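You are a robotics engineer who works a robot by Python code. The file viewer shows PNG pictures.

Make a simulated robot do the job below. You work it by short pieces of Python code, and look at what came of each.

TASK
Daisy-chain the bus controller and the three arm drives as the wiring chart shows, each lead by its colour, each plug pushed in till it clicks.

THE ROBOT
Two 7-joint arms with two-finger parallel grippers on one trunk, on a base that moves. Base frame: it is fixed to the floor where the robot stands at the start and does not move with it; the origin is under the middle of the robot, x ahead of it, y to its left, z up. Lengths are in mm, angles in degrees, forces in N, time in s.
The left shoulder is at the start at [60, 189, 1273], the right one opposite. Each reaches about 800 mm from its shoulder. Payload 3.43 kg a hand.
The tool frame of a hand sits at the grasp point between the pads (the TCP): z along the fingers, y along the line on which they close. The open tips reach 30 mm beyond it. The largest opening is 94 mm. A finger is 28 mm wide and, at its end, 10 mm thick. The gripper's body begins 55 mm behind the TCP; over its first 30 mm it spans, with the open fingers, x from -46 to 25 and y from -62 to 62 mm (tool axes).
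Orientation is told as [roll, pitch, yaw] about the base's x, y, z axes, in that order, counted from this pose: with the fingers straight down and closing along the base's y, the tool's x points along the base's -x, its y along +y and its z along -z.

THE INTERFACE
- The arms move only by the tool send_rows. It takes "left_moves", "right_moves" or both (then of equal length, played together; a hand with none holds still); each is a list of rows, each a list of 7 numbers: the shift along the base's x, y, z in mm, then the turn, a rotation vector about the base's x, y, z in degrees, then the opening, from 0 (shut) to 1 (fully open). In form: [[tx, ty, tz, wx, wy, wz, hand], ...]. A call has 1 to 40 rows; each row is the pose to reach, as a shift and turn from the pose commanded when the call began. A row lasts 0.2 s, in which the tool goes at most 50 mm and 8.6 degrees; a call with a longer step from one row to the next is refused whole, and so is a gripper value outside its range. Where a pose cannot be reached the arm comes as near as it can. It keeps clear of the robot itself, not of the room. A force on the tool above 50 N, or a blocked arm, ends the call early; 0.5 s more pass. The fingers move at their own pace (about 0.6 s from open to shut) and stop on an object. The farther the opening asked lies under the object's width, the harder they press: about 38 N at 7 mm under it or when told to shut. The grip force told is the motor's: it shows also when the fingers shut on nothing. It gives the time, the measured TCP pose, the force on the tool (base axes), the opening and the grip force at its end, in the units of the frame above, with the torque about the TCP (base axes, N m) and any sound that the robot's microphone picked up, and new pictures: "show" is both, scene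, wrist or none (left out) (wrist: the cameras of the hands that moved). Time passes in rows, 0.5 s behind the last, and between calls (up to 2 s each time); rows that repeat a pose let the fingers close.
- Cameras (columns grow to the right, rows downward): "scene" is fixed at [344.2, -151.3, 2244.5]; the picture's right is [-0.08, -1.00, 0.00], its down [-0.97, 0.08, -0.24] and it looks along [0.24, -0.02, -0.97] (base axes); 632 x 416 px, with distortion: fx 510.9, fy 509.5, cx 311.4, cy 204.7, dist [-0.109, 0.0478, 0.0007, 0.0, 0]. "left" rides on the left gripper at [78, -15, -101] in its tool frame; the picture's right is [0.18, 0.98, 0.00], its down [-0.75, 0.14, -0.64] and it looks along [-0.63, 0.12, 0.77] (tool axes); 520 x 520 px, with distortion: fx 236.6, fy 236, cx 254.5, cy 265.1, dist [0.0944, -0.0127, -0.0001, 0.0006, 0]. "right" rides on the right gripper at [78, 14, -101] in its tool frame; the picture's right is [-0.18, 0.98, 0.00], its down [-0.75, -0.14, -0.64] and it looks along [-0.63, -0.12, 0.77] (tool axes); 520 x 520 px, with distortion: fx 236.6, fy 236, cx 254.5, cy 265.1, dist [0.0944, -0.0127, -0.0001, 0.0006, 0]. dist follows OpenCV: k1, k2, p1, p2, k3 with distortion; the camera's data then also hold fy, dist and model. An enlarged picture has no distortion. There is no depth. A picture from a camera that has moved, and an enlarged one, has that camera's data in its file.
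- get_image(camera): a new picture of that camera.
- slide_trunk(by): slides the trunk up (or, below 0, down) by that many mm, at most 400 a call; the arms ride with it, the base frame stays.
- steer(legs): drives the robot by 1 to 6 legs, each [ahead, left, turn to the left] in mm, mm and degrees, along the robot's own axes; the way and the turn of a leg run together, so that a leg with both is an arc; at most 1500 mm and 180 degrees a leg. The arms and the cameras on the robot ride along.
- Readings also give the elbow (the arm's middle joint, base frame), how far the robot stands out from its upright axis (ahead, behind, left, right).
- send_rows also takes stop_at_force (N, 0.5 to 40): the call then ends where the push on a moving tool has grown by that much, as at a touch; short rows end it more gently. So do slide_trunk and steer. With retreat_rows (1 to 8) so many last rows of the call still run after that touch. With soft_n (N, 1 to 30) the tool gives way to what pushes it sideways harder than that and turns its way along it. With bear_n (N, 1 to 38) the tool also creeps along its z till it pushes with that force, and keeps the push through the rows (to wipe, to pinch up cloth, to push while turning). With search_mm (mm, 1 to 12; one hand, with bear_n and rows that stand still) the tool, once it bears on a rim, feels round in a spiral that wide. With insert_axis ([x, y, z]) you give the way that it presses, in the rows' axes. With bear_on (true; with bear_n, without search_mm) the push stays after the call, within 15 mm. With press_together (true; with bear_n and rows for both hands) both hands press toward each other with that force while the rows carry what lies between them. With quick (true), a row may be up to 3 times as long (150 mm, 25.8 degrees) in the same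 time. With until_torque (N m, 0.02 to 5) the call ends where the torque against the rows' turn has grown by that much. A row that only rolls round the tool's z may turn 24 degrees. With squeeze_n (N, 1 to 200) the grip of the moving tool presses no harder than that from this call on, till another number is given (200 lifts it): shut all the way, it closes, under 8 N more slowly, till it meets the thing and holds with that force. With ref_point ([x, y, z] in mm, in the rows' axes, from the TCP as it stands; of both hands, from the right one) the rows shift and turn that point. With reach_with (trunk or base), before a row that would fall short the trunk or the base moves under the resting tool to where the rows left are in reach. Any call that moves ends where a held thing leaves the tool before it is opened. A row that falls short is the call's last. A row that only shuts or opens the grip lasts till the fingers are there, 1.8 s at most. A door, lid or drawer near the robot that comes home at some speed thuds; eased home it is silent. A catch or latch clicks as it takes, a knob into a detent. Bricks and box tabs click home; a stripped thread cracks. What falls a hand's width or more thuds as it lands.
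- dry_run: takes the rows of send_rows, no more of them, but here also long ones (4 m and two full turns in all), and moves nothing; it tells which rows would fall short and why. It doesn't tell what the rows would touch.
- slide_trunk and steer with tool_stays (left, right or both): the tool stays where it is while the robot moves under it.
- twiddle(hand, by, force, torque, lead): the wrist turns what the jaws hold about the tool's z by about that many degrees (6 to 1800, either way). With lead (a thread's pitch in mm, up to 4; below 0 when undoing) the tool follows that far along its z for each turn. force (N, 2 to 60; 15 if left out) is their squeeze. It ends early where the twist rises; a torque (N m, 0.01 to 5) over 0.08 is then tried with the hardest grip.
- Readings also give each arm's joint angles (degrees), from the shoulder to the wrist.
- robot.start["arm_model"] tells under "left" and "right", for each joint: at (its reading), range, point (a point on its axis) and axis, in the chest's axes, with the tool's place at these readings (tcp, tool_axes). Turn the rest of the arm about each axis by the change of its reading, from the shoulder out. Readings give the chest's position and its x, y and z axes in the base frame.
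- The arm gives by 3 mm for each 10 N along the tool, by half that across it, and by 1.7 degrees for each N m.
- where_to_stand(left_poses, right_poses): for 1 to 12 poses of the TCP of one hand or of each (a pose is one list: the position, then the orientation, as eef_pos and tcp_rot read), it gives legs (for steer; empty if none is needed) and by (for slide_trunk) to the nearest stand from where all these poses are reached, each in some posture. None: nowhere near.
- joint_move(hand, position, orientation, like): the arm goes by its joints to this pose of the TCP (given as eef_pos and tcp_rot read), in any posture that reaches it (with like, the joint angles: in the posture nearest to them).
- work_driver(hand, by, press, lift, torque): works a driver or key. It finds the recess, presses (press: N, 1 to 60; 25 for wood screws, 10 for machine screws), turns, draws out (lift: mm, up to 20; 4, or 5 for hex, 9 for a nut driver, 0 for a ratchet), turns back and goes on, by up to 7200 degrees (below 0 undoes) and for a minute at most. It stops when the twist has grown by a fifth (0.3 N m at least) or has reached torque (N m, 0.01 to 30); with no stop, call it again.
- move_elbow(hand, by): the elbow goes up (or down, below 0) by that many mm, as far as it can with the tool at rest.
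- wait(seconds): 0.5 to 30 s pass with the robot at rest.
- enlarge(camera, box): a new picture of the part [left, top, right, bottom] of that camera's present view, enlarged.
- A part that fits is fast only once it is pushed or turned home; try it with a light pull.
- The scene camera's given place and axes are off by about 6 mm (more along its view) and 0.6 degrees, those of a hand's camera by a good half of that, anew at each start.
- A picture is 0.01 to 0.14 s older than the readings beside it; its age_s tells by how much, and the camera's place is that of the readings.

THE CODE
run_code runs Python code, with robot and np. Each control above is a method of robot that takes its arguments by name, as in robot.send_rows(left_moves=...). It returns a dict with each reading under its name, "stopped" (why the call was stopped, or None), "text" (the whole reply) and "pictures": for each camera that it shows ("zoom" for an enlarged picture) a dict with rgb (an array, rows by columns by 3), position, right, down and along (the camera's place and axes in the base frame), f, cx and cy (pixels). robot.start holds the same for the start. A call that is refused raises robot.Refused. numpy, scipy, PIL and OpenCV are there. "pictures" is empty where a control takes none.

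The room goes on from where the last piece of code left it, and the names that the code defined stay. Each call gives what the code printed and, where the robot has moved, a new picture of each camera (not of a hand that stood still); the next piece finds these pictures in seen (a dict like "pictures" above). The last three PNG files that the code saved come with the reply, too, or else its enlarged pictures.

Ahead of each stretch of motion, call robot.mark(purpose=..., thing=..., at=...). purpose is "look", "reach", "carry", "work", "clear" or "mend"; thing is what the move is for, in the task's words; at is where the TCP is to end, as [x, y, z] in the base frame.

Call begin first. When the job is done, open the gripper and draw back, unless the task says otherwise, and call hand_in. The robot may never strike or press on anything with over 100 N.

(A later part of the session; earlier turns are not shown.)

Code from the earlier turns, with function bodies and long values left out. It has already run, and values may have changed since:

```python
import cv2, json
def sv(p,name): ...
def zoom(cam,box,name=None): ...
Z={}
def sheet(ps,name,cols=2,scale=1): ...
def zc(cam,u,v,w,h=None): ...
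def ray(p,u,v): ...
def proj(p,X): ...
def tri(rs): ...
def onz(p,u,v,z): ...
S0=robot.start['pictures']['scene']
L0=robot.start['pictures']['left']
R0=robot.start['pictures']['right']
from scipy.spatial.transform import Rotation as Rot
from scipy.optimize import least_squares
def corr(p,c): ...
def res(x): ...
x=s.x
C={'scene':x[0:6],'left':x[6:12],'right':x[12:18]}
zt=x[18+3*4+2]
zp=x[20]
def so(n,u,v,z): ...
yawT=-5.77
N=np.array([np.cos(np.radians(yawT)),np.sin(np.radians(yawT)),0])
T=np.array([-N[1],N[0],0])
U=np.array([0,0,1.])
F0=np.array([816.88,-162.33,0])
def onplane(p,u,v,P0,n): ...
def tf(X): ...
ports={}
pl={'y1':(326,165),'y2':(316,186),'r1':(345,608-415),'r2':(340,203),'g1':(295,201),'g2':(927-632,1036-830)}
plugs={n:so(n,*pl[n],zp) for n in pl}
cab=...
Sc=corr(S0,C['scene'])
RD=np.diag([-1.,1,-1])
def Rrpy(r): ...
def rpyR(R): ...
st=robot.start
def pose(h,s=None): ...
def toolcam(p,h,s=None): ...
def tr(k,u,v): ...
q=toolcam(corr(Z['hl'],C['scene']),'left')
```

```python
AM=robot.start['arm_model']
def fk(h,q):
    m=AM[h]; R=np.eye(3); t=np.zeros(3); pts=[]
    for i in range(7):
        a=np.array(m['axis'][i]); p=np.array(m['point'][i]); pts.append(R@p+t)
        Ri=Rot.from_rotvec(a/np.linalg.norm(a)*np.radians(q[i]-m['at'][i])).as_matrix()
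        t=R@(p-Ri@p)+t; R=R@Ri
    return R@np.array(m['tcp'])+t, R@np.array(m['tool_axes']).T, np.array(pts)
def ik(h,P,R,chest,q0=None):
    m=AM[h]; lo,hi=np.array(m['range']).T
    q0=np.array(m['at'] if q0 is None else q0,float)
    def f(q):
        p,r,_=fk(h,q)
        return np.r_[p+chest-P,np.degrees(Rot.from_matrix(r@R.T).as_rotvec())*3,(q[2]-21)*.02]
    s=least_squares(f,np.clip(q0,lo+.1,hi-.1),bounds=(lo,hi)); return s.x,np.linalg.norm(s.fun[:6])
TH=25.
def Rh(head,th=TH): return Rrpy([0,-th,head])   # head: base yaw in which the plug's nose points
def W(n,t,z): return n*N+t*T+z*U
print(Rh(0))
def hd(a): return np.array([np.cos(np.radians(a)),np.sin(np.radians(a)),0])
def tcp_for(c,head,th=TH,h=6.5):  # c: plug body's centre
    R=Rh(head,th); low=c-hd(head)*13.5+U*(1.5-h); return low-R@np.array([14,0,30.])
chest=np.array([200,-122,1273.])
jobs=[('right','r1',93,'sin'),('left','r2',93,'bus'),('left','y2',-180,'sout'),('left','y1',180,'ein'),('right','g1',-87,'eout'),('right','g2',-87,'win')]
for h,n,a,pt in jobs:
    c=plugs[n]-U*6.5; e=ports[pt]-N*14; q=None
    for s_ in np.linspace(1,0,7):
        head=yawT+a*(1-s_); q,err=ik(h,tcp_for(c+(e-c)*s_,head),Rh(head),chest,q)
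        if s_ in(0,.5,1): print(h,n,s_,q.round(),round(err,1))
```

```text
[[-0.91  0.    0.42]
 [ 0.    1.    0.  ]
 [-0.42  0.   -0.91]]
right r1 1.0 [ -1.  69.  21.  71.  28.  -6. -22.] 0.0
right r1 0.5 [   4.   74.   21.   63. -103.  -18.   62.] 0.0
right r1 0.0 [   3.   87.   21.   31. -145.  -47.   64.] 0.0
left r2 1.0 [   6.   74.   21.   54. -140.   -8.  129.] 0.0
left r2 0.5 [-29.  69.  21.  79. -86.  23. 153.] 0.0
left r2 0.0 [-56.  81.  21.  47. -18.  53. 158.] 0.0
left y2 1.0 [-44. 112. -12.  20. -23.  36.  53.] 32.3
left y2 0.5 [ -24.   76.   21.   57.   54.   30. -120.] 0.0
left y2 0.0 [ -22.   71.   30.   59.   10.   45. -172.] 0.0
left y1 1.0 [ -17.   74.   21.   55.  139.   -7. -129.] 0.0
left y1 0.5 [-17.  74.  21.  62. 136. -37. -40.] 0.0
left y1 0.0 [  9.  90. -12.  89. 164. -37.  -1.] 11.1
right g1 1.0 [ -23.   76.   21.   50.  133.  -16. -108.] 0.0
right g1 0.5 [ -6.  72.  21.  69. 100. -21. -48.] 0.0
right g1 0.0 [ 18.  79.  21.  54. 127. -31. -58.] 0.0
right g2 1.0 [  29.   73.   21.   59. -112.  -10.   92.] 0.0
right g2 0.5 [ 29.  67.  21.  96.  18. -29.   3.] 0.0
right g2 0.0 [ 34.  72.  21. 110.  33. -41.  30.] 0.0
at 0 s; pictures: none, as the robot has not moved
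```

```python
def sim(h,chest,verbose=False):
    P,R=pose(h); P=P+chest-np.array([0,0,1273.]); keys=[(P,0,0,'start')]
    for hh,n,a,pt in jobs:
        if hh!=h: continue
        g=tcp_for(plugs[n]-U*6.5,yawT+a); e=tcp_for(ports[pt]-N*14,yawT)
        keys+=[(g+U*70,yawT+a,TH,''),(g,yawT+a,TH,n),(g+U*50,yawT+a,TH,''),(e-N*50,yawT,TH,''),(e,yawT,TH,pt),(e-N*40+U*70,yawT,TH,'')]
    q=np.array(AM[h]['at']); Q=[q]; E=[]
    for a,b in zip(keys,keys[1:]):
        k=int(max(2,abs(b[1]-a[1])/15,np.linalg.norm(b[0]-a[0])/50))
        for s_ in np.linspace(0,1,k+1)[1:]:
            q,err=ik(h,a[0]+(b[0]-a[0])*s_,Rh(a[1]+(b[1]-a[1])*s_,a[2]+(b[2]-a[2])*s_),chest,q); Q.append(q);E.append(err)
        if verbose and b[3]: print('  ',b[3],q.round(),round(err,1))
    Q=np.array(Q); return round(max(E),1),np.abs(np.diff(Q,axis=0)).sum(0)[4:].round()
for bx,dz in [(200,-150),(200,-220),(200,-280),(280,60)]:
    for h in ['left','right']:
        print(bx,dz,h); print('   ->',sim(h,np.array([bx,-122,1273.+dz]),True))
```

```text
200 -150 left
   r2 [-56.  58.  13.  76. -18.  55. 157.] 0.0
   bus [   6.   50.   21.   72. -159.  -14.  148.] 0.0
   y2 [ -20.   65.  -12.  107. -164.  -44.    2.] 16.4
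   sout [-45.  96. -12.  21. -19.  55.  47.] 5.1
   y1 [ 11.  49.  21.  85.  -9.  49. 171.] 0.0
   ein [-17.  50.  21.  72. -21.  14.  30.] 0.0
   -> (np.float64(40.0), array([630., 353., 927.]))
200 -150 right
   r1 [   3.   59.   21.   59.   35.   47. -116.] 0.0
   sin [  -1.   44.   21.   86.  143.   -5. -137.] 0.0
   g1 [ 18.  53.  21.  75. 133. -34. -64.] 0.0
   eout [ -23.   51.   21.   68.  146.  -21. -121.] 0.0
   g2 [ 34.  41.  21. 131.  41. -33.  20.] 0.0
   win [  29.   48.   21.   76. -141.  -15.  121.] 0.0
   -> (np.float64(0.0), array([781., 228., 809.]))
200 -220 left
   r2 [-56.  59. -12.  97. -18.  55. 156.] 8.3
   bus [  6.  41.  21.  73.  14.  21. -24.] 0.0
   y2 [ -22.   43.   11.   95.    8.   55. -170.] 0.0
   sout [-45.  84. -12.  33. -19.  55.  47.] 5.0
   y1 [ 10.  43.  11.  95.  -8.  55. 170.] 0.0
   ein [-17.  40.  21.  74. -14.  21.  23.] 0.0
   -> (np.float64(24.7), array([435., 249., 975.]))
200 -220 right
   r1 [   3.   49.   21.   63.   33.   52. -112.] 0.0
   sin [  -1.   41.    7.   97.  164.  -11. -158.] 0.1
   g1 [ 18.  43.  21.  79. 139. -38. -72.] 0.0
   eout [ -23.   42.   21.   70.  154.  -27. -130.] 0.0
   g2 [ 34.  24.  21. 135.  59. -25.  -1.] 0.0
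   win [ 29.  39.  21.  78.  27.  21. -46.] 0.0
   -> (np.float64(1.9), array([451., 248., 618.]))
200 -280 left
   r2 [-56.  49. -12. 103. -17.  55. 154.] 22.1
   bus [  6.  34.  21.  72.  11.  29. -20.] 0.0
   y2 [ -22.   45.  -12.  113.    8.   55. -169.] 13.4
   sout [-45.  75. -12.  40. -18.  55.  46.] 10.6
   y1 [ 11.  45. -12. 113.  -8.  55. 169.] 13.4
   ein [-17.  34.  21.  73. -10.  28.  19.] 0.0
   -> (np.float64(42.3), array([334., 206., 957.]))
200 -280 right
   r1 [   3.   52.    0.   77.   31.   55. -109.] 0.1
   sin [-1. 27. 21. 87. -8. 21. 14.] 0.0
   g1 [ 18.  35.  21.  79. -36.  44. 101.] 0.0
   eout [-23.  36.  21.  69. -21.  34.  44.] 0.0
   g2 [ 34.   9.  21. 135. -88.  21. 144.] 0.0
   win [ 29.  32.  21.  77.  20.  29. -38.] 0.0
   -> (np.float64(14.2), array([345., 220., 661.]))
280 60 left
   r2 [-65.  88.  21.  48. -16.  46. 166.] 0.0
   bus [  8.  78.  21.  70. -24. -14.  11.] 0.0
   y2 [ -27.   82.   21.   74. -161.  -28.    2.] 0.0
   sout [ -50.  118.  -12.   20.  152.  -37. -116.] 13.6
   y1 [  9. 150. -26.   2. 164. -96. -12.] 76.8
   ein [ -23.  139.  -26.    2.  164.  -58. -152.] 72.7
   -> (np.float64(117.7), array([892., 365., 746.]))
280 60 right
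   r1 [   3.   87.   21.   53.   54.   32. -140.] 0.0
   sin [ -2.  75.  21.  82.   8. -23.  -0.] 0.0
   g1 [ 21.  84.  21.  66.  93. -24. -23.] 0.0
   eout [-27.  79.  21.  65.  67. -14. -36.] 0.0
   g2 [ 49.  87.  21. 106.  21. -55.  29.] 0.0
   win [ 34.  77.  21.  70. -47. -16.  20.] 0.0
   -> (np.float64(12.3), array([723., 237., 649.]))
at 0 s; pictures: none, as the robot has not moved
```

```python
TH=22.
def Rh(head,th=None): return Rrpy([0,-(TH if th is None else th),head])
def tcp_for(c,head,th=None,h=6.5):
    R=Rh(head,th); low=c-hd(head)*14.5+U*(1.5-h); return low-R@np.array([14,0,30.])
def keyq(h,P,head,chest):
    sh=chest+np.array(AM[h]['point'][1]); d=P-sh; az=np.degrees(np.arctan2(d[1],d[0])); sg=1 if h=='left' else -1
    return ik(h,P,Rh(head),chest,[sg*az,50,21,70,0,30,sg*(head-az)])
for bx,by,dz in [(200,-150,-160),(220,-150,-160),(220,-160,-200),(200,-160,-200),(240,-150,-200)]:
    print(bx,by,dz); chest=np.array([bx,by,1273.+dz])
    for h,n,a,pt in jobs:
        q,e=keyq(h,tcp_for(plugs[n]-U*6.5,yawT+a),yawT+a,chest); q2,e2=keyq(h,tcp_for(ports[pt]-N*14,yawT),yawT,chest)
        print('  ',n,q.round(),round(e,1),pt,q2.round(),round(e2,1))
```

```text
200 -150 -160
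   r1 [  -1.   57.   21.   60.   32.   45. -109.] 0.0 sin [ -5.  43.  21.  83. -20.  11.  29.] 0.0
   r2 [-54.  49.  21.  81. -19.  48. 156.] 0.0 bus [  9.  50.  21.  67.  16.  21. -29.] 0.0
   y2 [ -19.   34.   43.   76.    6.   49. -172.] 0.1 sout [-42.  83.   3.  22. -16.  55.  44.] 0.0
   y1 [ 15.  46.  21.  87. -10.  46. 168.] 0.0 ein [-14.  48.  21.  72. -10.  18.  17.] 0.0
   g1 [ 16.  50.  21.  78. -42.  33. 113.] 0.0 eout [-25.  53.  21.  61. -24.  28.  50.] 0.0
   g2 [  31.    5.   66.  106. -110.   21.  172.] 0.0 win [ 25.  46.  21.  77.  26.  17. -43.] 0.0
220 -150 -160
   r1 [  -2.   54.   21.   68.   35.   41. -113.] 0.0 sin [ -5.  41.  21.  89. -29.   8.  39.] 0.0
   r2 [-56.  47.  21.  85. -18.  46. 158.] 0.0 bus [ 10.  47.  21.  74.  19.  17. -33.] 0.0
   y2 [ -20.   32.   44.   81.    7.   45. -172.] 0.1 sout [-43.  71.  21.  20. -17.  52.  46.] 0.0
   y1 [ 15.  45.  21.  93. -12.  43. 169.] 0.0 ein [-14.  45.  21.  78. -13.  14.  21.] 0.0
   g1 [ 16.  48.  21.  84. -46.  30. 117.] 0.0 eout [-26.  50.  21.  68. -28.  25.  55.] 0.0
   g2 [  33.   -1.   72.  105. -113.   21.  172.] 0.0 win [ 26.  43.  21.  83.  33.  14. -51.] 0.0
220 -160 -200
   r1 [  -3.   48.   21.   70.   33.   44. -109.] 0.0 sin [ -6.  35.  21.  90. -20.  13.  31.] 0.0
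   r2 [-55.  40.  21.  89. -18.  49. 156.] 0.0 bus [ 11.  42.  21.  75.  17.  22. -31.] 0.0
   y2 [ -18.   23.   48.   81.    6.   51. -172.] 0.1 sout [-43.  62.  21.  30. -17.  50.  46.] 0.0
   y1 [ 17.  39.  21.  94. -11.  48. 167.] 0.0 ein [-13.  40.  21.  80.  -9.  18.  15.] 0.0
   g1 [ 15.  41.  21.  87. -42.  33. 114.] 0.0 eout [-27.  45.  21.  67. -24.  30.  52.] 0.0
   g2 [  31.    1.   56.  120. -111.   21.  172.] 0.0 win [ 25.  37.  21.  86.  25.  17. -42.] 0.0
200 -160 -200
   r1 [  -3.   52.   21.   62.   31.   47. -106.] 0.0 sin [ -6.  38.  21.  84. -16.  16.  26.] 0.0
   r2 [-53.  42.  21.  86. -18.  50. 154.] 0.0 bus [ 11.  45.  21.  68.  14.  26. -28.] 0.0
   y2 [ -18.   23.   51.   72.    5.   55. -172.] 0.3 sout [-41.  71.  13.  23. -15.  55.  43.] 0.0
   y1 [ 16.  41.  21.  88. -10.  51. 166.] 0.0 ein [-12.  42.  21.  74.  -7.  21.  13.] 0.0
   g1 [ 14.  44.  21.  81. -38.  36. 110.] 0.0 eout [-26.  48.  21.  60. -21.  33.  48.] 0.0
   g2 [  28.    7.   49.  120. -108.   21.  172.] 0.0 win [ 24.  40.  21.  80.  20.  20. -36.] 0.0
240 -150 -200
   r1 [  -2.   45.   21.   77.   35.   41. -113.] 0.0 sin [ -5.  33.  21.  96. -25.  10.  35.] 0.0
   r2 [-58.  40.  21.  90. -16.  49. 158.] 0.0 bus [ 10.  39.  21.  82.  19.  18. -33.] 0.0
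   y2 [ -21.   33.   26.  101.    8.   43. -172.] 0.0 sout [-45.  60.  21.  36. -19.  48.  50.] 0.0
   y1 [ 16.  36.  21. 100. -12.  44. 168.] 0.0 ein [-15.  37.  21.  85. -13.  15.  21.] 0.0
   g1 [ 17.  40.  21.  92. -46.  30. 116.] 0.0 eout [-27.  42.  21.  75. -28.  26.  56.] 0.0
   g2 [  37.   -3.   60.  120. -116.   20.  172.] 0.0 win [ 27.  36.  21.  90.  31.  15. -50.] 0.0
at 0 s; pictures: none, as the robot has not moved
```

```python
robot.mark(purpose="reach",thing="red lead's plug",at=[488,-465,939])
st=robot.steer(legs=[[225,-145,0]]); print(st['text'])
```

```text
clock: 2.4
left_eef_pos: [580.0, -156.3, 1074.3]
left_tcp_rot: [0.1, 0.1, -0.2]
left_wrist_force: [-0.4, 0.1, -0.7]
left_torque: [-0.01, -0.01, -0.01]
left_gripper_width: 93.9
left_finger_force: 0.1
left_joint angles: [-34.5, 23.6, 21.0, 108.9, 0.0, 26.7, 34.6]
left_elbow: [454.8, -69.2, 1509.3]
right_eef_pos: [491.5, -466.9, 1128.0]
right_tcp_rot: [0.1, 0.3, -0.2]
right_wrist_force: [0.0, -0.1, -0.8]
right_torque: [0.0, -0.01, -0.01]
right_gripper_width: 93.9
right_finger_force: 0.1
right_joint angles: [32.9, 0.5, 21.9, 132.4, 0.0, 25.2, -32.9]
right_elbow: [365.8, -385.0, 1564.7]
trunk travel left (down, up): [-845.0, 145.0]
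robot x, y, heading: [226.9, -146.5, -0.2]
stands out: [407.0, 247.0, 278.0, 383.0]
chest position: [231.2, -146.2, 1273.3]
chest axes: [[1.0, -0.0031, -0.002], [0.0031, 1.0, 0.0015], [0.002, -0.0015, 1.0]]
at 2 s; pictures: scene, right, left
```

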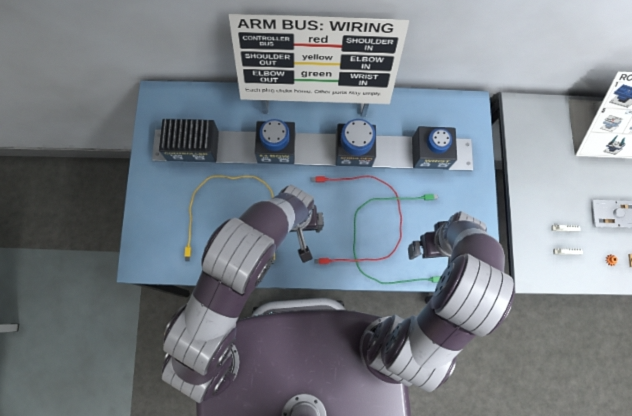

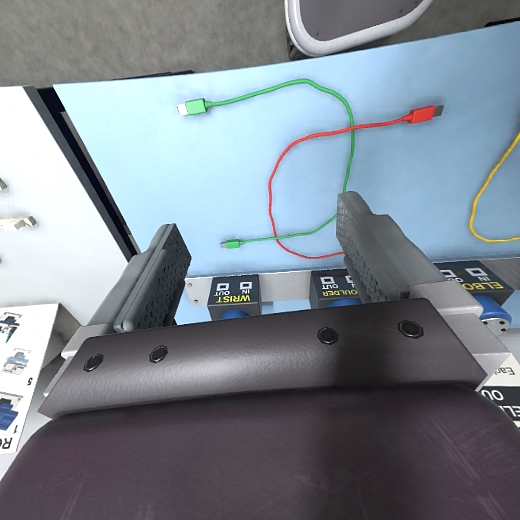

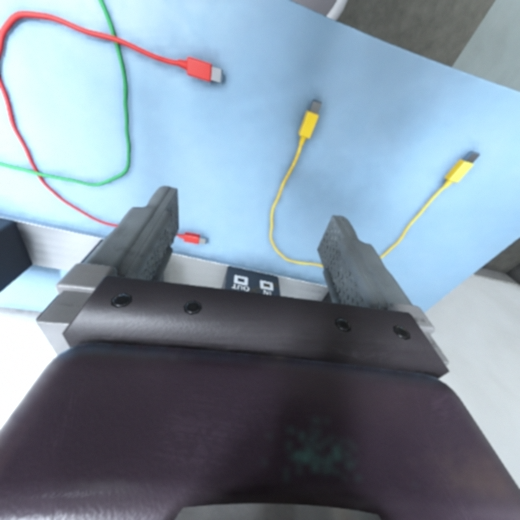

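```python
st1=st; V1=dict(seen)
def zat(cam,X,w=60,pic=None):
    p=corr(pic or seen[cam],C[cam]); u,v=proj(p,X); return zc(cam,u,v,w)
for n in ['r2','g1','g2']: Z['R1'+n]=zat('right',plugs[n])
for n in ['r2','r1','y1','y2']: Z['L1'+n]=zat('left',plugs[n])
Z['R1w']=zc('right',235,290,60);Z['R1s']=zc('right',330,285,60);Z['R1e']=zc('right',462,277,60);Z['L1e']=zc('left',252,283,60);Z['R1c']=zc('right',48,88,60)
sheet([Z['R1r2'],Z['R1g1'],Z['R1g2'],Z['R1c']],'a.png')
sheet([Z['L1r2'],Z['L1r1'],Z['L1y1'],Z['L1y2']],'b.png')
sheet([Z['R1w'],Z['R1s'],Z['R1e'],Z['L1e']],'c.png')
for h in ['left','right']:
    q=toolcam(seen[h],h); print(q['position'],q['right'],q['down'],q['along'])
print(seen['left']['position'],Z['L1e']['position'],Z['L1y1']['position'],Z['L1e']['f'])
```

```text
[  79.92  -15.2  -100.59] [ 0.18  0.98 -0.  ] [-0.75  0.14 -0.64] [-0.63  0.12  0.77]
[  79.29   17.   -100.56] [-0.18  0.98 -0.  ] [-0.75 -0.14 -0.64] [-0.63 -0.12  0.77]
[ 500.2 -171.4 1175. ] [ 500.2 -171.4 1175. ] [ 500.2 -171.4 1175. ] 2051.8
at 2 s; pictures: a.png, b.png, c.png
```

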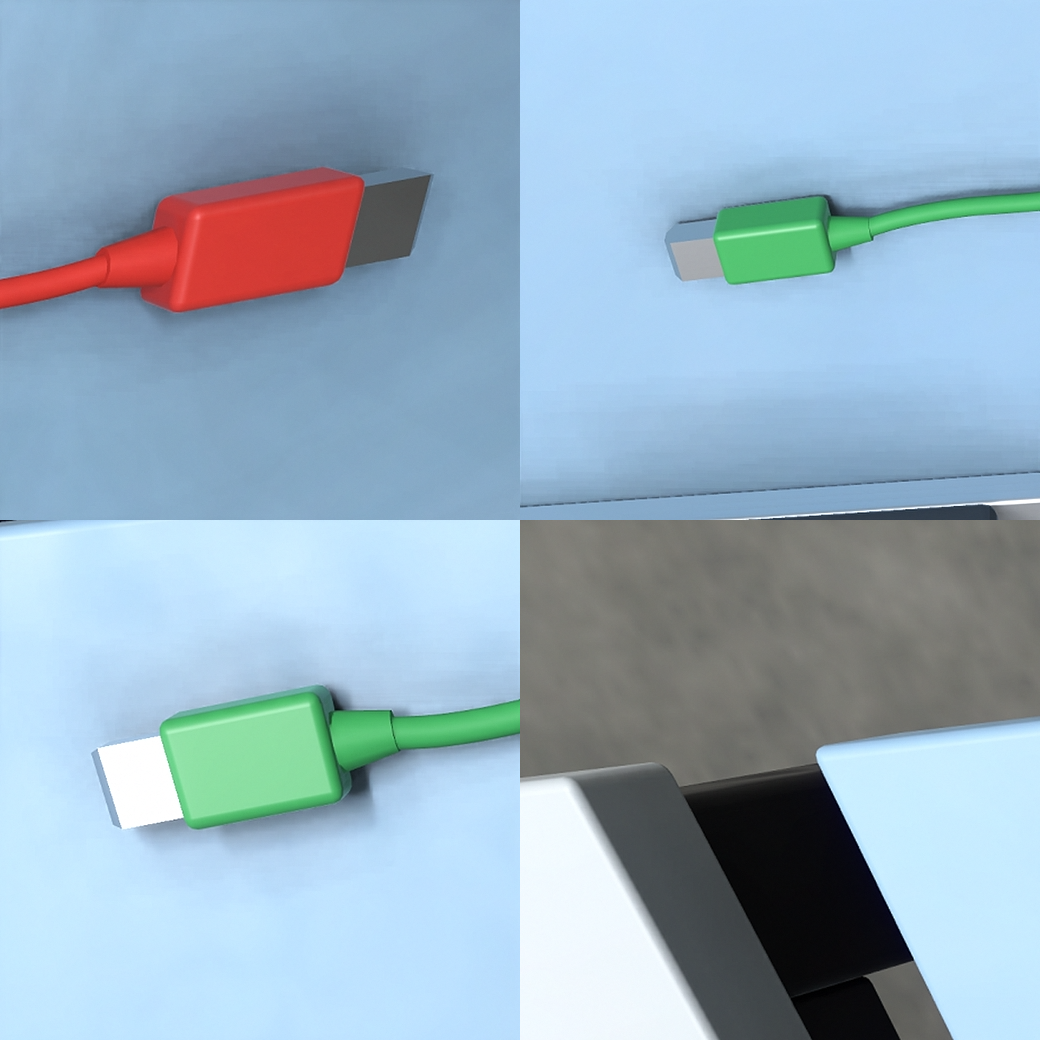

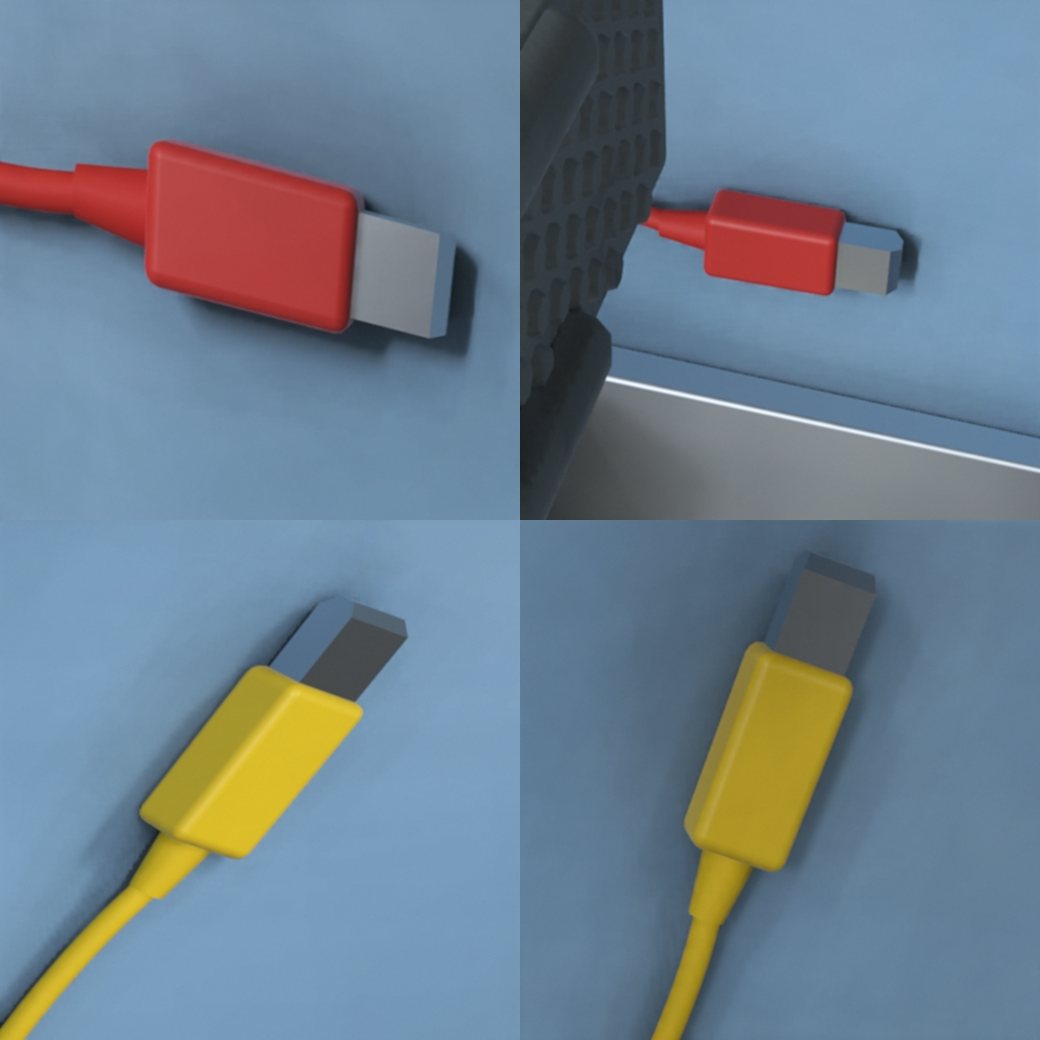

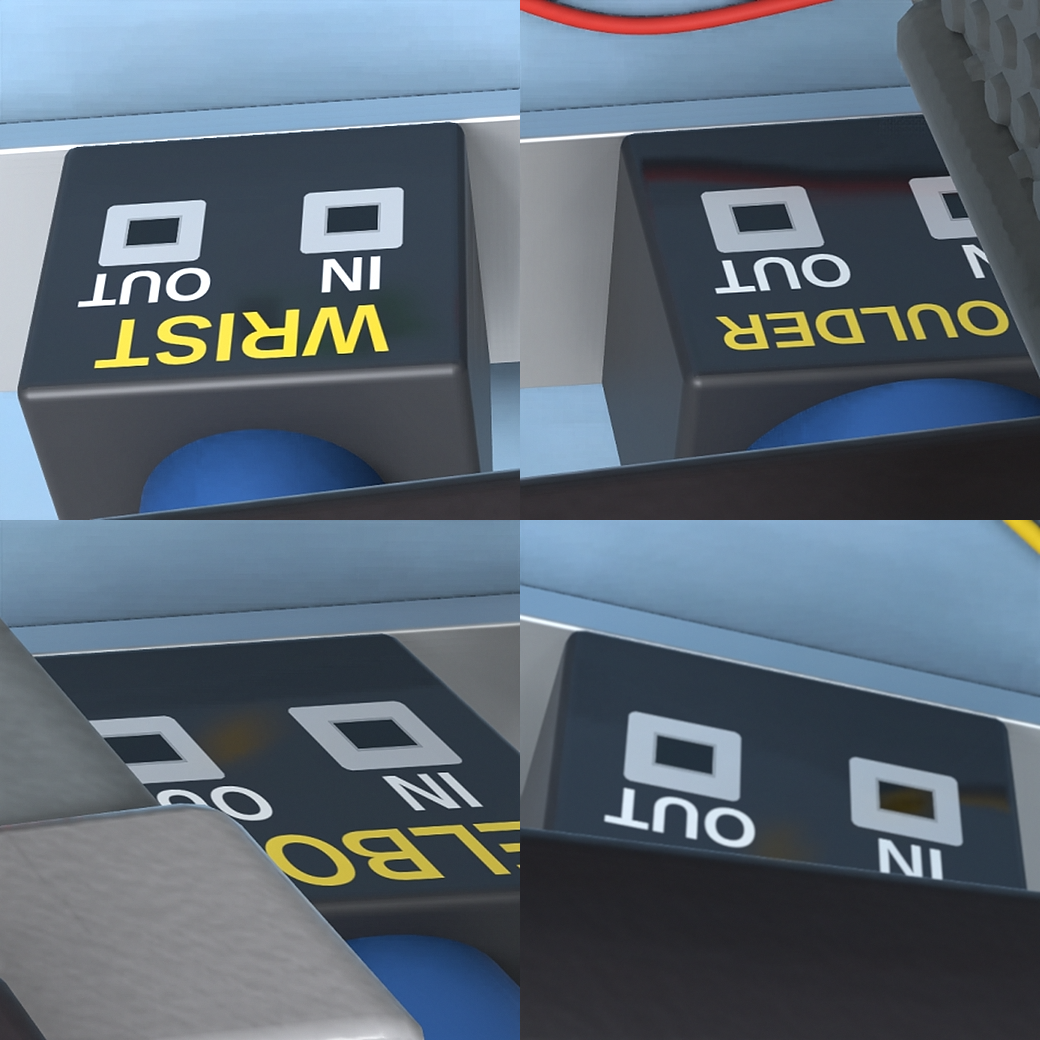

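```python
def camR(p): return np.array([p['right'],p['down'],p['along']]).T
def orth(M): u,s_,vt=np.linalg.svd(M); return u@vt
MP={'left':np.array([78,-14.5,-101.]),'right':np.array([78,14.5,-101.])}
a_=np.array([-.6315,-.1167,.7666]); r_=np.array([-.1817,.9834,0]); 
MR={'right':orth(np.array([r_,np.cross(a_,r_),a_]).T)}
a_=a_*[1,-1,1]; r_=r_*[-1,1,1]; MR['left']=orth(np.array([r_,np.cross(a_,r_),a_]).T)
def best(h,s,pic=None):
    P,R=pose(h,s); Ps=[P];Rs=[R]
    if pic is not None:
        R2=orth(camR(pic))@MR[h].T; Rs.append(R2); Ps.append(pic['position']-R2@MP[h])
    return np.mean(Ps,0),orth(np.sum(Rs,0))
def cam_at(h,P,R,z,c):
    q={k:z[k] for k in z if k in('f','cx','cy','fy','dist','rgb')}
    Rc=R@MR[h]; q['position']=P+R@MP[h]+Rc@c[:3]; Rc=Rc@Rot.from_rotvec(np.radians(c[3:])).as_matrix()
    q['right'],q['down'],q['along']=Rc.T; return q
views={'L0':('left',)+best('left',robot.start,L0),'R0':('right',)+best('right',robot.start,R0),'L1':('left',)+best('left',st1,V1['left']),'R1':('right',)+best('right',st1,V1['right'])}
OB=[]
def add(view,k,name,*uv):
    w,h=(632,415) if view=='S' else (520,520)
    uv=np.array(uv,float).reshape(-1,2); OB.append((view,k,name,np.array([uv[:,0].mean()%w,uv[:,1].mean()%h])))
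for n in pl: add('S',n,n+'.t',pl[n])
for n,a,b in [('y1',(292,274),(342,276)),('y2',(918,295),(969,297)),('r1',(238,588),(238,637)),('r2',(860,599),(862,650)),('g1',(396,1006),(399,1054)),('g2',(1031,1007),(1035,1059))]: add('S',n,n+'.n',a,b)
for v,k,n,t,a,b in [('L0','Ly2','y2',(250,267),(239,174),(292,181)),('L0','Ly1','y1',(784,275),(807,194),(848,204)),('R0','Rr2','r2',(265,792),(363,756),(362,793)),('R0','Rg1','g1',(781,791),(700,783),(709,805)),
 ('R1','R1r2','r2',(268,245),(430,175),(408,256)),('R1','R1g1','g1',(775,249),(671,241),(681,281)),('R1','R1g2','g2',(252,761),(98,748),(124,829)),
 ('L1','L1r2','r2',(250,238),(440,233),(431,338)),('L1','L1r1','r1',(772,255),(890,250),(887,294)),('L1','L1y1','y1',(268,771),(355,615),(407,637)),('L1','L1y2','y2',(774,761),(804,569),(875,593))]:
    add(v,k,n+'.t',t); add(v,k,n+'.n',a,b)
add('L0','Lr2','r2.t',(263,278))
for v,k,n,uv in [('S','Sc','cl',(251,231)),('L0','Lc','cl',(857,276)),('S','Sc2','cr',(966,234)),('R0','Rc','cr',(1311,247)),('R1','R1c','cr',(818,753)),
 ('S','ctl','lan',(227,283)),('S','ctl','bus',(443,289)),('S','elb','ein',(862,285.5)),('S','elb','eout',(1038,291.5)),('S','sho','sin',(218,704.5)),('S','sho','sout',(393,710)),('S','wri','win',(859,691)),('S','wri','wout',(1032,697)),
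 ('R1','R1w','wout',(153,231)),('R1','R1w','win',(352,218)),('R1','R1s','sout',(762,218)),('R1','R1e','ein',(373,734)),('L1','L1e','eout',(684,754)),('L1','L1e','ein',(905,800))]: add(v,k,n,uv)
TIPS=[('right','fr2',(374,57),(14,-1)),('right','fr2',(412,139),(-14,-1)),('right','fr1',(124,57),(14,1)),('right','fr1',(123,152),(-14,1)),('left','fl2',(418,49),(14,-1)),('left','fl2',(421,147),(-14,-1)),('left','fl1',(175,65),(14,1)),('left','fl1',(137,157),(-14,1))]
par={'C.scene':C['scene'].copy(),'C.left':C['left'].copy(),'C.right':C['right'].copy(),'zp':np.array([zp]),'nose':np.array([24.,-2]),'face':np.array([829.,yawT,838.]),'cl':x[30:33].copy(),'cr':x[33:36].copy(),'tip':np.array([47.,1.])}
for n,a in dict(y1=180,y2=180,r1=93,r2=93,g1=-87,g2=-87).items(): par[n]=np.r_[plugs[n][:2],a+yawT]
for n in ports: par[n]=np.array([tf(ports[n])[1]])
def point(p,name):
    if '.' in name:
        n,k=name.split('.'); c=np.r_[p[n][:2],p['zp']]
        return c if k=='t' else c+hd(p[n][2])*p['nose'][0]+U*p['nose'][1]
    if name in ports: f=p['face']; return hd(f[1])*f[0]+hd(f[1]+90)*p[name][0]+U*f[2]
    return p[name]
def vpose(p,v):
    h,P,R=views[v]; d=p['V.'+v]; return h,P+d[:3],Rot.from_rotvec(np.radians(d[3:])).as_matrix()@R
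def vcam(p,v,k):
    if v=='S': return corr(Z[k],p['C.scene'])
    h,P,R=vpose(p,v); return cam_at(h,P,R,Z[k],p['C.'+h])
def bundle(show=True):
    global par,C
    for v in views: par.setdefault('V.'+v,np.zeros(6))
    ks=list(par); ix=np.cumsum([0]+[len(par[k]) for k in ks])
    un=lambda x:{k:x[ix[i]:ix[i+1]] for i,k in enumerate(ks)}
    def f(x):
        p=un(x); r=[]
        for v,k,n,uv in OB: r+=list((proj(vcam(p,v,k),point(p,n))-uv)/(2.5 if n.endswith('.t') or n in('cl','cr') else 1.2))
        for h,k,uv,(a,b) in TIPS: r+=list((proj(cam_at(h,np.zeros(3),np.eye(3),Z[k],p['C.'+h]),[a*p['tip'][1],b*p['tip'][0],30])-uv)/2.)
        r+=list(p['C.scene']/[6,6,10,.6,.6,.6])+list(p['C.left']/[3,3,5,.35,.35,.35])+list(p['C.right']/[3,3,5,.35,.35,.35])+[(p['tip'][0]-47)/.5,(p['cl'][2]-p['cr'][2])/.5]
        for v in views: r+=list(p['V.'+v]/[.8,.8,.8,.1,.1,.1])
        return np.array(r)
    s=least_squares(f,np.concatenate([par[k] for k in ks])); par=un(s.x); sd=un(np.sqrt(np.diag(np.linalg.pinv(s.jac.T@s.jac))))
    C={k:par['C.'+k] for k in C}
    if show:
        print('cost',s.cost,len(s.fun))
        for k in ks: print(k,par[k],sd[k])
        print([(OB[i][:3],s.fun[2*i:2*i+2].round(1)) for i in range(len(OB)) if np.abs(s.fun[2*i:2*i+2]).max()>2])
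bundle()
zp=par['zp'][0]
q=vcam(par,'L1','L1r2'); 
print('nose w',np.linalg.norm(onz(q,440,233,zp-2)-onz(q,431,338,zp-2)),'body L',np.linalg.norm(onz(q,147,210,zp-1)-onz(q,356,265,zp-1)), 'body W',(onz(q,250,163,zp-1)-onz(q,250,311,zp-1))@hd(par['r2'][2]+90))
```

```text
cost 19.16467897175448 168
C.scene [ 4.46 -1.46  2.78 -0.    0.88 -0.54] [4.01 4.46 3.15 0.19 0.16 0.12]
C.left [-0.1   3.85 -1.08 -0.23  0.12  0.19] [0.44 0.62 1.54 0.18 0.13 0.11]
C.right [-0.32 -1.48  5.74 -0.07 -0.5   0.25] [0.4  0.48 1.5  0.13 0.11 0.11]
zp [808.43] [1.9]
nose [24.75 -1.26] [0.14 0.37]
face [829.24  -5.94 846.88] [1.81 0.13 1.93]
cl [510.67 361.17 795.16] [1.8  2.15 2.07]
cr [ 397.16 -731.43  795.16] [1.47 1.61 2.07]
tip [47.17  0.94] [0.44 0.02]
y1 [580.95 152.89 173.57] [1.57 1.42 0.96]
y2 [556.29 -85.26 174.25] [1.32 0.8  0.73]
r1 [ 768.21 -239.45   87.61] [1.82 0.84 1.23]
r2 [ 527.17 -229.87   88.3 ] [1.24 0.63 0.52]
g1 [ 691.27 -554.15  -92.46] [1.76 1.14 1.19]
g2 [ 449.96 -545.94  -92.  ] [1.29 1.03 0.77]
lan [255.1] [2.27]
bus [190.86] [2.1]
ein [-0.81] [1.73]
eout [-52.72] [1.65]
sin [-230.84] [1.58]
sout [-282.58] [1.56]
win [-460.79] [1.76]
wout [-512.57] [1.86]
V.L0 [-0.11 -0.05 -0.01  0.07 -0.01 -0.04] [0.68 0.67 0.65 0.09 0.09 0.08]
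V.R0 [-0.34 -0.06 -0.21  0.01  0.02 -0.04] [0.67 0.69 0.67 0.08 0.09 0.08]
V.L1 [ 0.05 -0.11  0.02 -0.03  0.    0.01] [0.63 0.6  0.61 0.09 0.09 0.08]
V.R1 [ 0.37  0.3   0.2  -0.04 -0.02  0.04] [0.65 0.68 0.61 0.08 0.09 0.08]
[]
nose w 11.815973601139259 body L 28.325483253986423 body W 16.05342217228671
at 2 s; pictures: none, as the robot has not moved
```

```python
def update_world():
    global yawT,N,T,zt,zp,NF
    yawT=par['face'][1];N=hd(yawT);T=hd(yawT+90);zp=par['zp'][0];zt=zp-13;NF=par['face'][0]
    for n in ports: ports[n]=point(par,n)
update_world()
def boxpts(x0,x1,y0,y1,z0,z1,k=5): return np.array(np.meshgrid(np.linspace(x0,x1,k),np.linspace(y0,y1,k),np.linspace(z0,z1,k))).reshape(3,-1).T
def handpts(h,w):
    c=MP[h]; a=np.linspace(0,2*np.pi,16)
    return np.vstack([boxpts(-25,25,-48,48,-108,-55,8),boxpts(-47,-25,-17,17,-105,-55),boxpts(-14,14,w/2,w/2+13,-55,30),boxpts(-14,14,-w/2-13,-w/2,-55,30),boxpts(-16,16,-w/2-18,w/2+18,-75,-45),boxpts(c[0]-22,c[0]+30,c[1]-22,c[1]+22,c[2]-35,c[2]+18)]+[np.c_[42*np.cos(a),42*np.sin(a),0*a+z] for z in(-115,-150,-190,-230)])
def clear(h,P,R,w):
    X=tf(handpts(h,w)@R.T+P); out=[]
    for a,b,hw,r,ht in [('lan','bus',76,0,115),('ein','eout',54,42,103),('sin','sout',54,48,103),('win','wout',54,36,103)]:
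        tc=(par[a][0]+par[b][0])/2
        d=np.abs(X-[NF+50,tc,zt+ht/2])-[50,hw,ht/2]; out.append((np.linalg.norm(np.maximum(d,0),axis=1)+np.minimum(d.max(1),0)).min())
        if r: d=np.c_[np.hypot(X[:,0]-NF-50,X[:,1]-tc)-r,X[:,2]-zt-162]; out.append((np.linalg.norm(np.maximum(d,0),axis=1)+np.minimum(d.max(1),0)).min())
    return min(out),X[:,2].min()-zt
from math import comb
def sm(x): x=np.clip(x,0,1); return x*x*(3-2*x)
def trap(x,a=.2):
    x=np.clip(x,0,1); v=1/(1-a); return np.where(x<a,v*x*x/2/a,np.where(x>1-a,1-v*(1-x)**2/2/a,v*(x-a/2)))
E={}  # estimate of each hand: P, R, w (opening asked), head (unwrapped)
def plan(h,ctrl,head=None,th=None,w=None,rot=(0,1),wr=(0,1),step=40,roll=0.,nmin=2):
    e=E[h]; B=np.array([e['P']]+list(ctrl)); k=len(B)-1
    a0=rpyR(e['R']); a0[2]+=360*round((e['head']-a0[2])/360)
    a1=a0.copy() if head is None else np.array([roll,-(TH if th is None else th),head]); w=e['w'] if w is None else w
    ss=np.linspace(0,1,400); Cv=sum(comb(k,i)*((1-ss)**(k-i)*ss**i)[:,None]*B[i] for i in range(k+1))
    L=np.r_[0,np.cumsum(np.linalg.norm(np.diff(Cv,axis=0),axis=1))]+ss*1e-6
    for n in range(nmin,41):
        u=np.linspace(0,1,n+1); Ps=np.array([np.interp(trap(u,.25)*L[-1],L,Cv[:,i]) for i in range(3)]).T
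        As=a0+(a1-a0)*trap((u-rot[0])/(rot[1]-rot[0]),.15)[:,None]; Rs=[Rrpy(a) for a in As]
        da=max(np.degrees(Rot.from_matrix(b@a.T).magnitude()) for a,b in zip(Rs,Rs[1:]))
        if np.linalg.norm(np.diff(Ps,axis=0),axis=1).max()<=step and da<=8.3: break
    ws=e['w']+(w-e['w'])*np.clip((u-wr[0])/(wr[1]-wr[0]),0,1)
    return [(Ps[i],Rs[i],ws[i],As[i][2]) for i in range(1,n+1)]
def rows(h,path):
    e=E[h]; return [[float(v) for v in np.r_[P-e['P'],np.degrees(Rot.from_matrix(R@e['R'].T).as_rotvec()),np.clip(w/94,0,1)]] for P,R,w,_ in path]
def pad(paths):
    n=max(len(p) for p in paths.values()); return {h:p+[p[-1]]*(n-len(p)) for h,p in paths.items()}
def check(**paths):
    for h,p in paths.items():
        c=np.array([clear(h,P,R,w) for P,R,w,_ in p]); print(h,len(p),'rows; clearance devices/table',c.min(0),'end',c[-1])
    print(robot.dry_run(**{h+'_moves':rows(h,p) for h,p in pad(paths).items()})['text'])
def brief(s,hs):
    import re
    print('t',s['clock'],'stopped',s['stopped'],'|',[l for l in s['text'].split('\n') if not re.match(r'(left_|right_|clock|trunk travel|robot x|stands out|chest )',l)])
    for h in hs: print(h,'pos',s[h+'_eef_pos'],'rot',s[h+'_tcp_rot'],'F(n,t,z)',tf(s[h+'_wrist_force']),'M',s[h+'_torque'],'w',s[h+'_gripper_width'],s[h+'_finger_force'],'q',s[h+'_joint angles'])
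def go(left=None,right=None,gain=.5,**kw):
    global st
    paths=pad({h:p for h,p in(('left',left),('right',right)) if p})
    st=robot.send_rows(**{h+'_moves':rows(h,p) for h,p in paths.items()},show='wrist',**kw); brief(st,paths)
    for h,p in paths.items():
        P,R,w,head=p[-1]; Pm,Rm=best(h,st,st['pictures'].get(h)); dr=Rot.from_matrix(Rm@R.T).as_rotvec()
        print('  off (n,t,z)',tf(Pm-P),'deg',np.degrees(dr))
        g=1. if (st['stopped'] or np.linalg.norm(Pm-P)>4) and gain>0 else gain
        E[h]=dict(P=P+g*(Pm-P),R=Rot.from_rotvec(dr*g).as_matrix()@R,w=w,head=head,Pm=Pm,Rm=Rm)
    return st
st=robot.slide_trunk(by=-190); print(st['text'])
V2={h:robot.get_image(camera=h)['pictures'][h] for h in('left','right')}
for h in V2:
    P,R=best(h,st,V2[h]); E[h]=dict(P=P,R=R,w=94,head=0,Pm=P,Rm=R); print(h,P)
hr1=yawT+85.5
c=np.r_[par['r1'][:2],zt+6.5]-N*11.5
G=tcp_for(c,hr1); print(G,clear('right',G,Rh(hr1),50))
pa=plan('right',[G+U*75-N*70,G+U*40],hr1,w=50,rot=(0,.9)); check(right=pa)
```

```text
clock: 5.3
left_eef_pos: [577.8, -157.5, 885.7]
left_tcp_rot: [0.1, 0.0, -0.2]
left_wrist_force: [0.0, -0.2, -0.4]
left_torque: [0.02, -0.02, 0.01]
left_gripper_width: 93.9
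left_finger_force: 0.0
left_joint angles: [-34.6, 23.6, 21.0, 108.8, 0.0, 26.6, 34.6]
left_elbow: [450.5, -69.1, 1317.2]
right_eef_pos: [488.8, -465.2, 939.2]
right_tcp_rot: [0.1, 0.2, -0.2]
right_wrist_force: [-0.3, -0.1, 0.5]
right_torque: [0.02, -0.01, 0.04]
right_gripper_width: 93.9
right_finger_force: 0.0
right_joint angles: [32.9, 0.2, 22.4, 132.1, 0.0, 25.3, -32.9]
right_elbow: [364.8, -384.2, 1378.1]
trunk travel left (down, up): [-655.0, 335.0]
robot x, y, heading: [226.9, -146.5, -0.2]
stands out: [405.0, 247.0, 279.0, 382.0]
chest position: [228.1, -143.5, 1082.4]
chest axes: [[1.0, -0.0031, -0.001], [0.0031, 1.0, 0.001], [0.001, -0.001, 1.0]]
left [ 578.15 -156.99  885.64]
right [ 489.4  -464.64  938.88]
[ 754.46 -250.81  829.99] (np.float64(7.1771789555744), np.float64(1.5))
right 14 rows; clearance devices/table [14.46 41.5 ] end [14.46 41.5 ]
every row is in reach
at 5 s; pictures: scene, right, left
```

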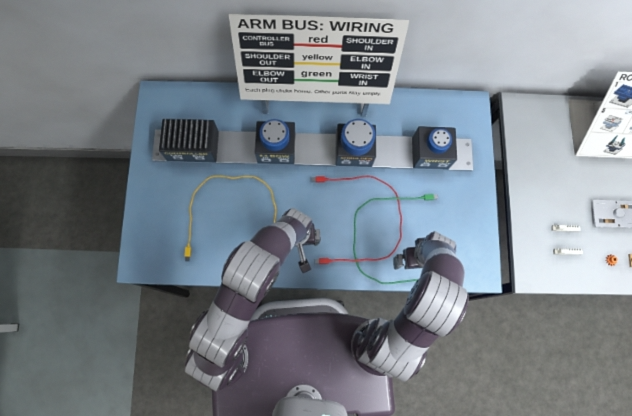

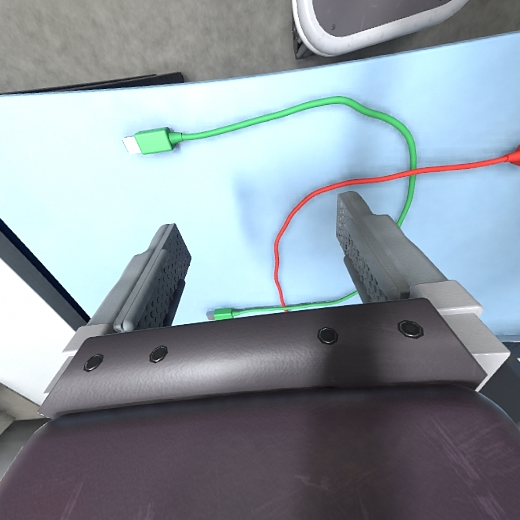

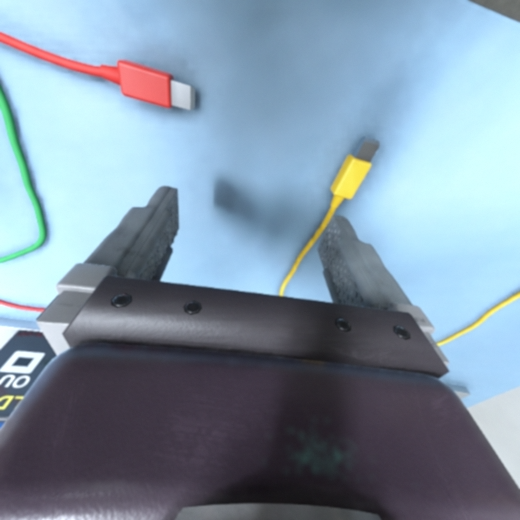

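```python
views['L2']=('left',E['left']['P'],E['left']['R']);views['R2']=('right',E['right']['P'],E['right']['R'])
Z['L2r2']=zc('left',152,86,96);Z['L2y2']=zc('left',354,172,80);Z['L2s']=zc('left',30,362,60);Z['R2g2']=zc('right',152,141,70);Z['R2g1']=zc('right',222,315,50)
sheet([Z['L2r2'],Z['L2y2'],Z['R2g2'],Z['R2g1']],'a.png');sv(Z['L2s'],'b.png')
```

```text
at 5 s; pictures: a.png, b.png
```

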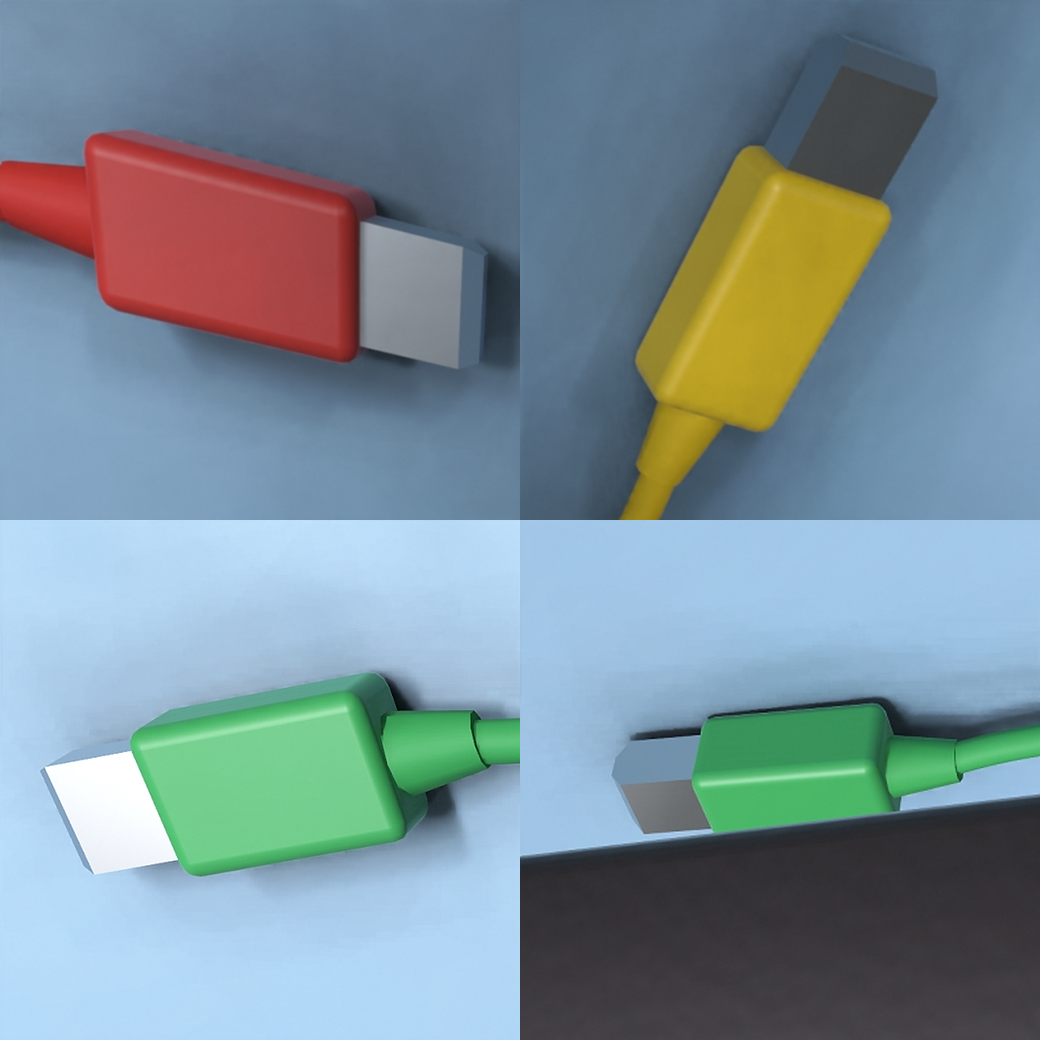

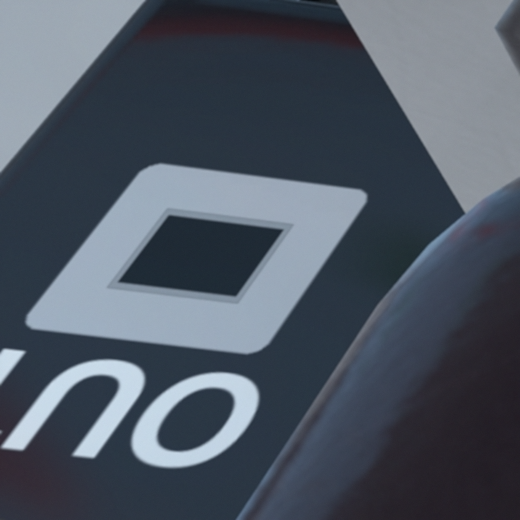

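```python
add('L2','L2r2','r2.n',(463,248),(458,368));add('L2','L2r2','r2.t',(219,251))
add('L2','L2y2','y2.n',(840,66),(937,98));add('L2','L2y2','y2.t',(773,309))
add('R2','R2g2','g2.n',(45,767),(94,874));add('R2','R2g2','g2.t',(267,787))
add('R2','R2g1','g1.n',(621,785),(644,834))
add('L2','L2s','sout',(170,215),(283,229),(236,297),(118,282))
bundle(False); update_world()
for k in ['C.left','C.right','zp','nose','face','cr','r1','r2','sin','V.L2','V.R2']: print(k,par[k])
q=vcam(par,'L2','L2s'); print([tf(onplane(q,u,v,ports['sout'],N)-ports['sout']) for u,v in [(170,215),(283,229),(236,297),(118,282),(168,208),(294,224),(240,303),(107,287),(260,176),(140,341),(86,245),(314,270)]])
PL=dict(L=14.,W=8.,H=6.5,nx=24.8,nw=5.9,nh=4.6,tx=27.,tw=5.4,th=3.)
def plug_edges():
    d=PL; ring=lambda x,w,h:np.array([[x,w,h],[x,-w,h],[x,-w,-h],[x,w,-h]]); Ed=[]
    for rs in ([ring(-d['L'],d['W'],d['H']),ring(d['L'],d['W'],d['H'])],[ring(d['L'],d['nw'],d['nh']),ring(d['nx'],d['nw'],d['nh']),ring(d['tx'],d['tw'],d['th'])]):
        for r in rs: Ed+=[(r[i],r[(i+1)%4]) for i in range(4)]
        for a,b in zip(rs,rs[1:]): Ed+=list(zip(a,b))
    return np.array(Ed)
def Rz(a): return Rot.from_euler('z',a,degrees=True).as_matrix()
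def draw(q,edges,im=None,col=(255,255,255),s=2):
    if im is None: im=cv2.resize(q['rgb'],None,fx=s,fy=s,interpolation=cv2.INTER_CUBIC)
    for a,b in edges: cv2.line(im,*[tuple(((proj(q,X)*s+(s-1)/2)*16).astype(int).tolist()) for X in(a,b)],col,1,cv2.LINE_AA,4)
    return im
def plugw(n): return plug_edges()@Rz(par[n][2]).T+np.r_[par[n][:2],zp-PL['H']]
sheet([draw(vcam(par,v,v+n),plugw(n))[100:900] for v,n in [('L2','r2'),('L2','y2'),('R2','g2'),('R2','g1')]],'a.png',scale=.75)
```

```text
C.left [-0.05  3.61 -1.1  -0.31  0.1   0.24]
C.right [-0.29 -1.54  5.66 -0.1  -0.51  0.28]
zp [809.24]
nose [24.86 -1.66]
face [829.37  -5.99 847.45]
cr [ 397.   -731.12  795.57]
r1 [ 768.09 -239.87   87.13]
r2 [ 527.18 -230.07   87.96]
sin [-230.45]
V.L2 [-0.25  0.32 -0.45  0.04 -0.01 -0.01]
V.R2 [ 0.27 -0.02  0.07 -0.   -0.01  0.01]
[array([-0.  , -6.33, -4.56]), array([ 0.  ,  6.43, -4.6 ]), array([0.  , 6.57, 4.53]), array([ 0.  , -6.45,  4.45]), array([ 0.  , -7.08, -5.41]), array([ 0.  ,  7.21, -5.42]), array([0.  , 7.41, 5.2 ]), array([-0.  , -7.17,  5.21]), array([ -0.  ,  -0.01, -11.04]), array([-0.  ,  0.11, 11.1 ]), array([ -0.  , -12.49,   0.45]), array([-0.  , 12.68,  0.05])]
at 5 s; pictures: a.png
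```

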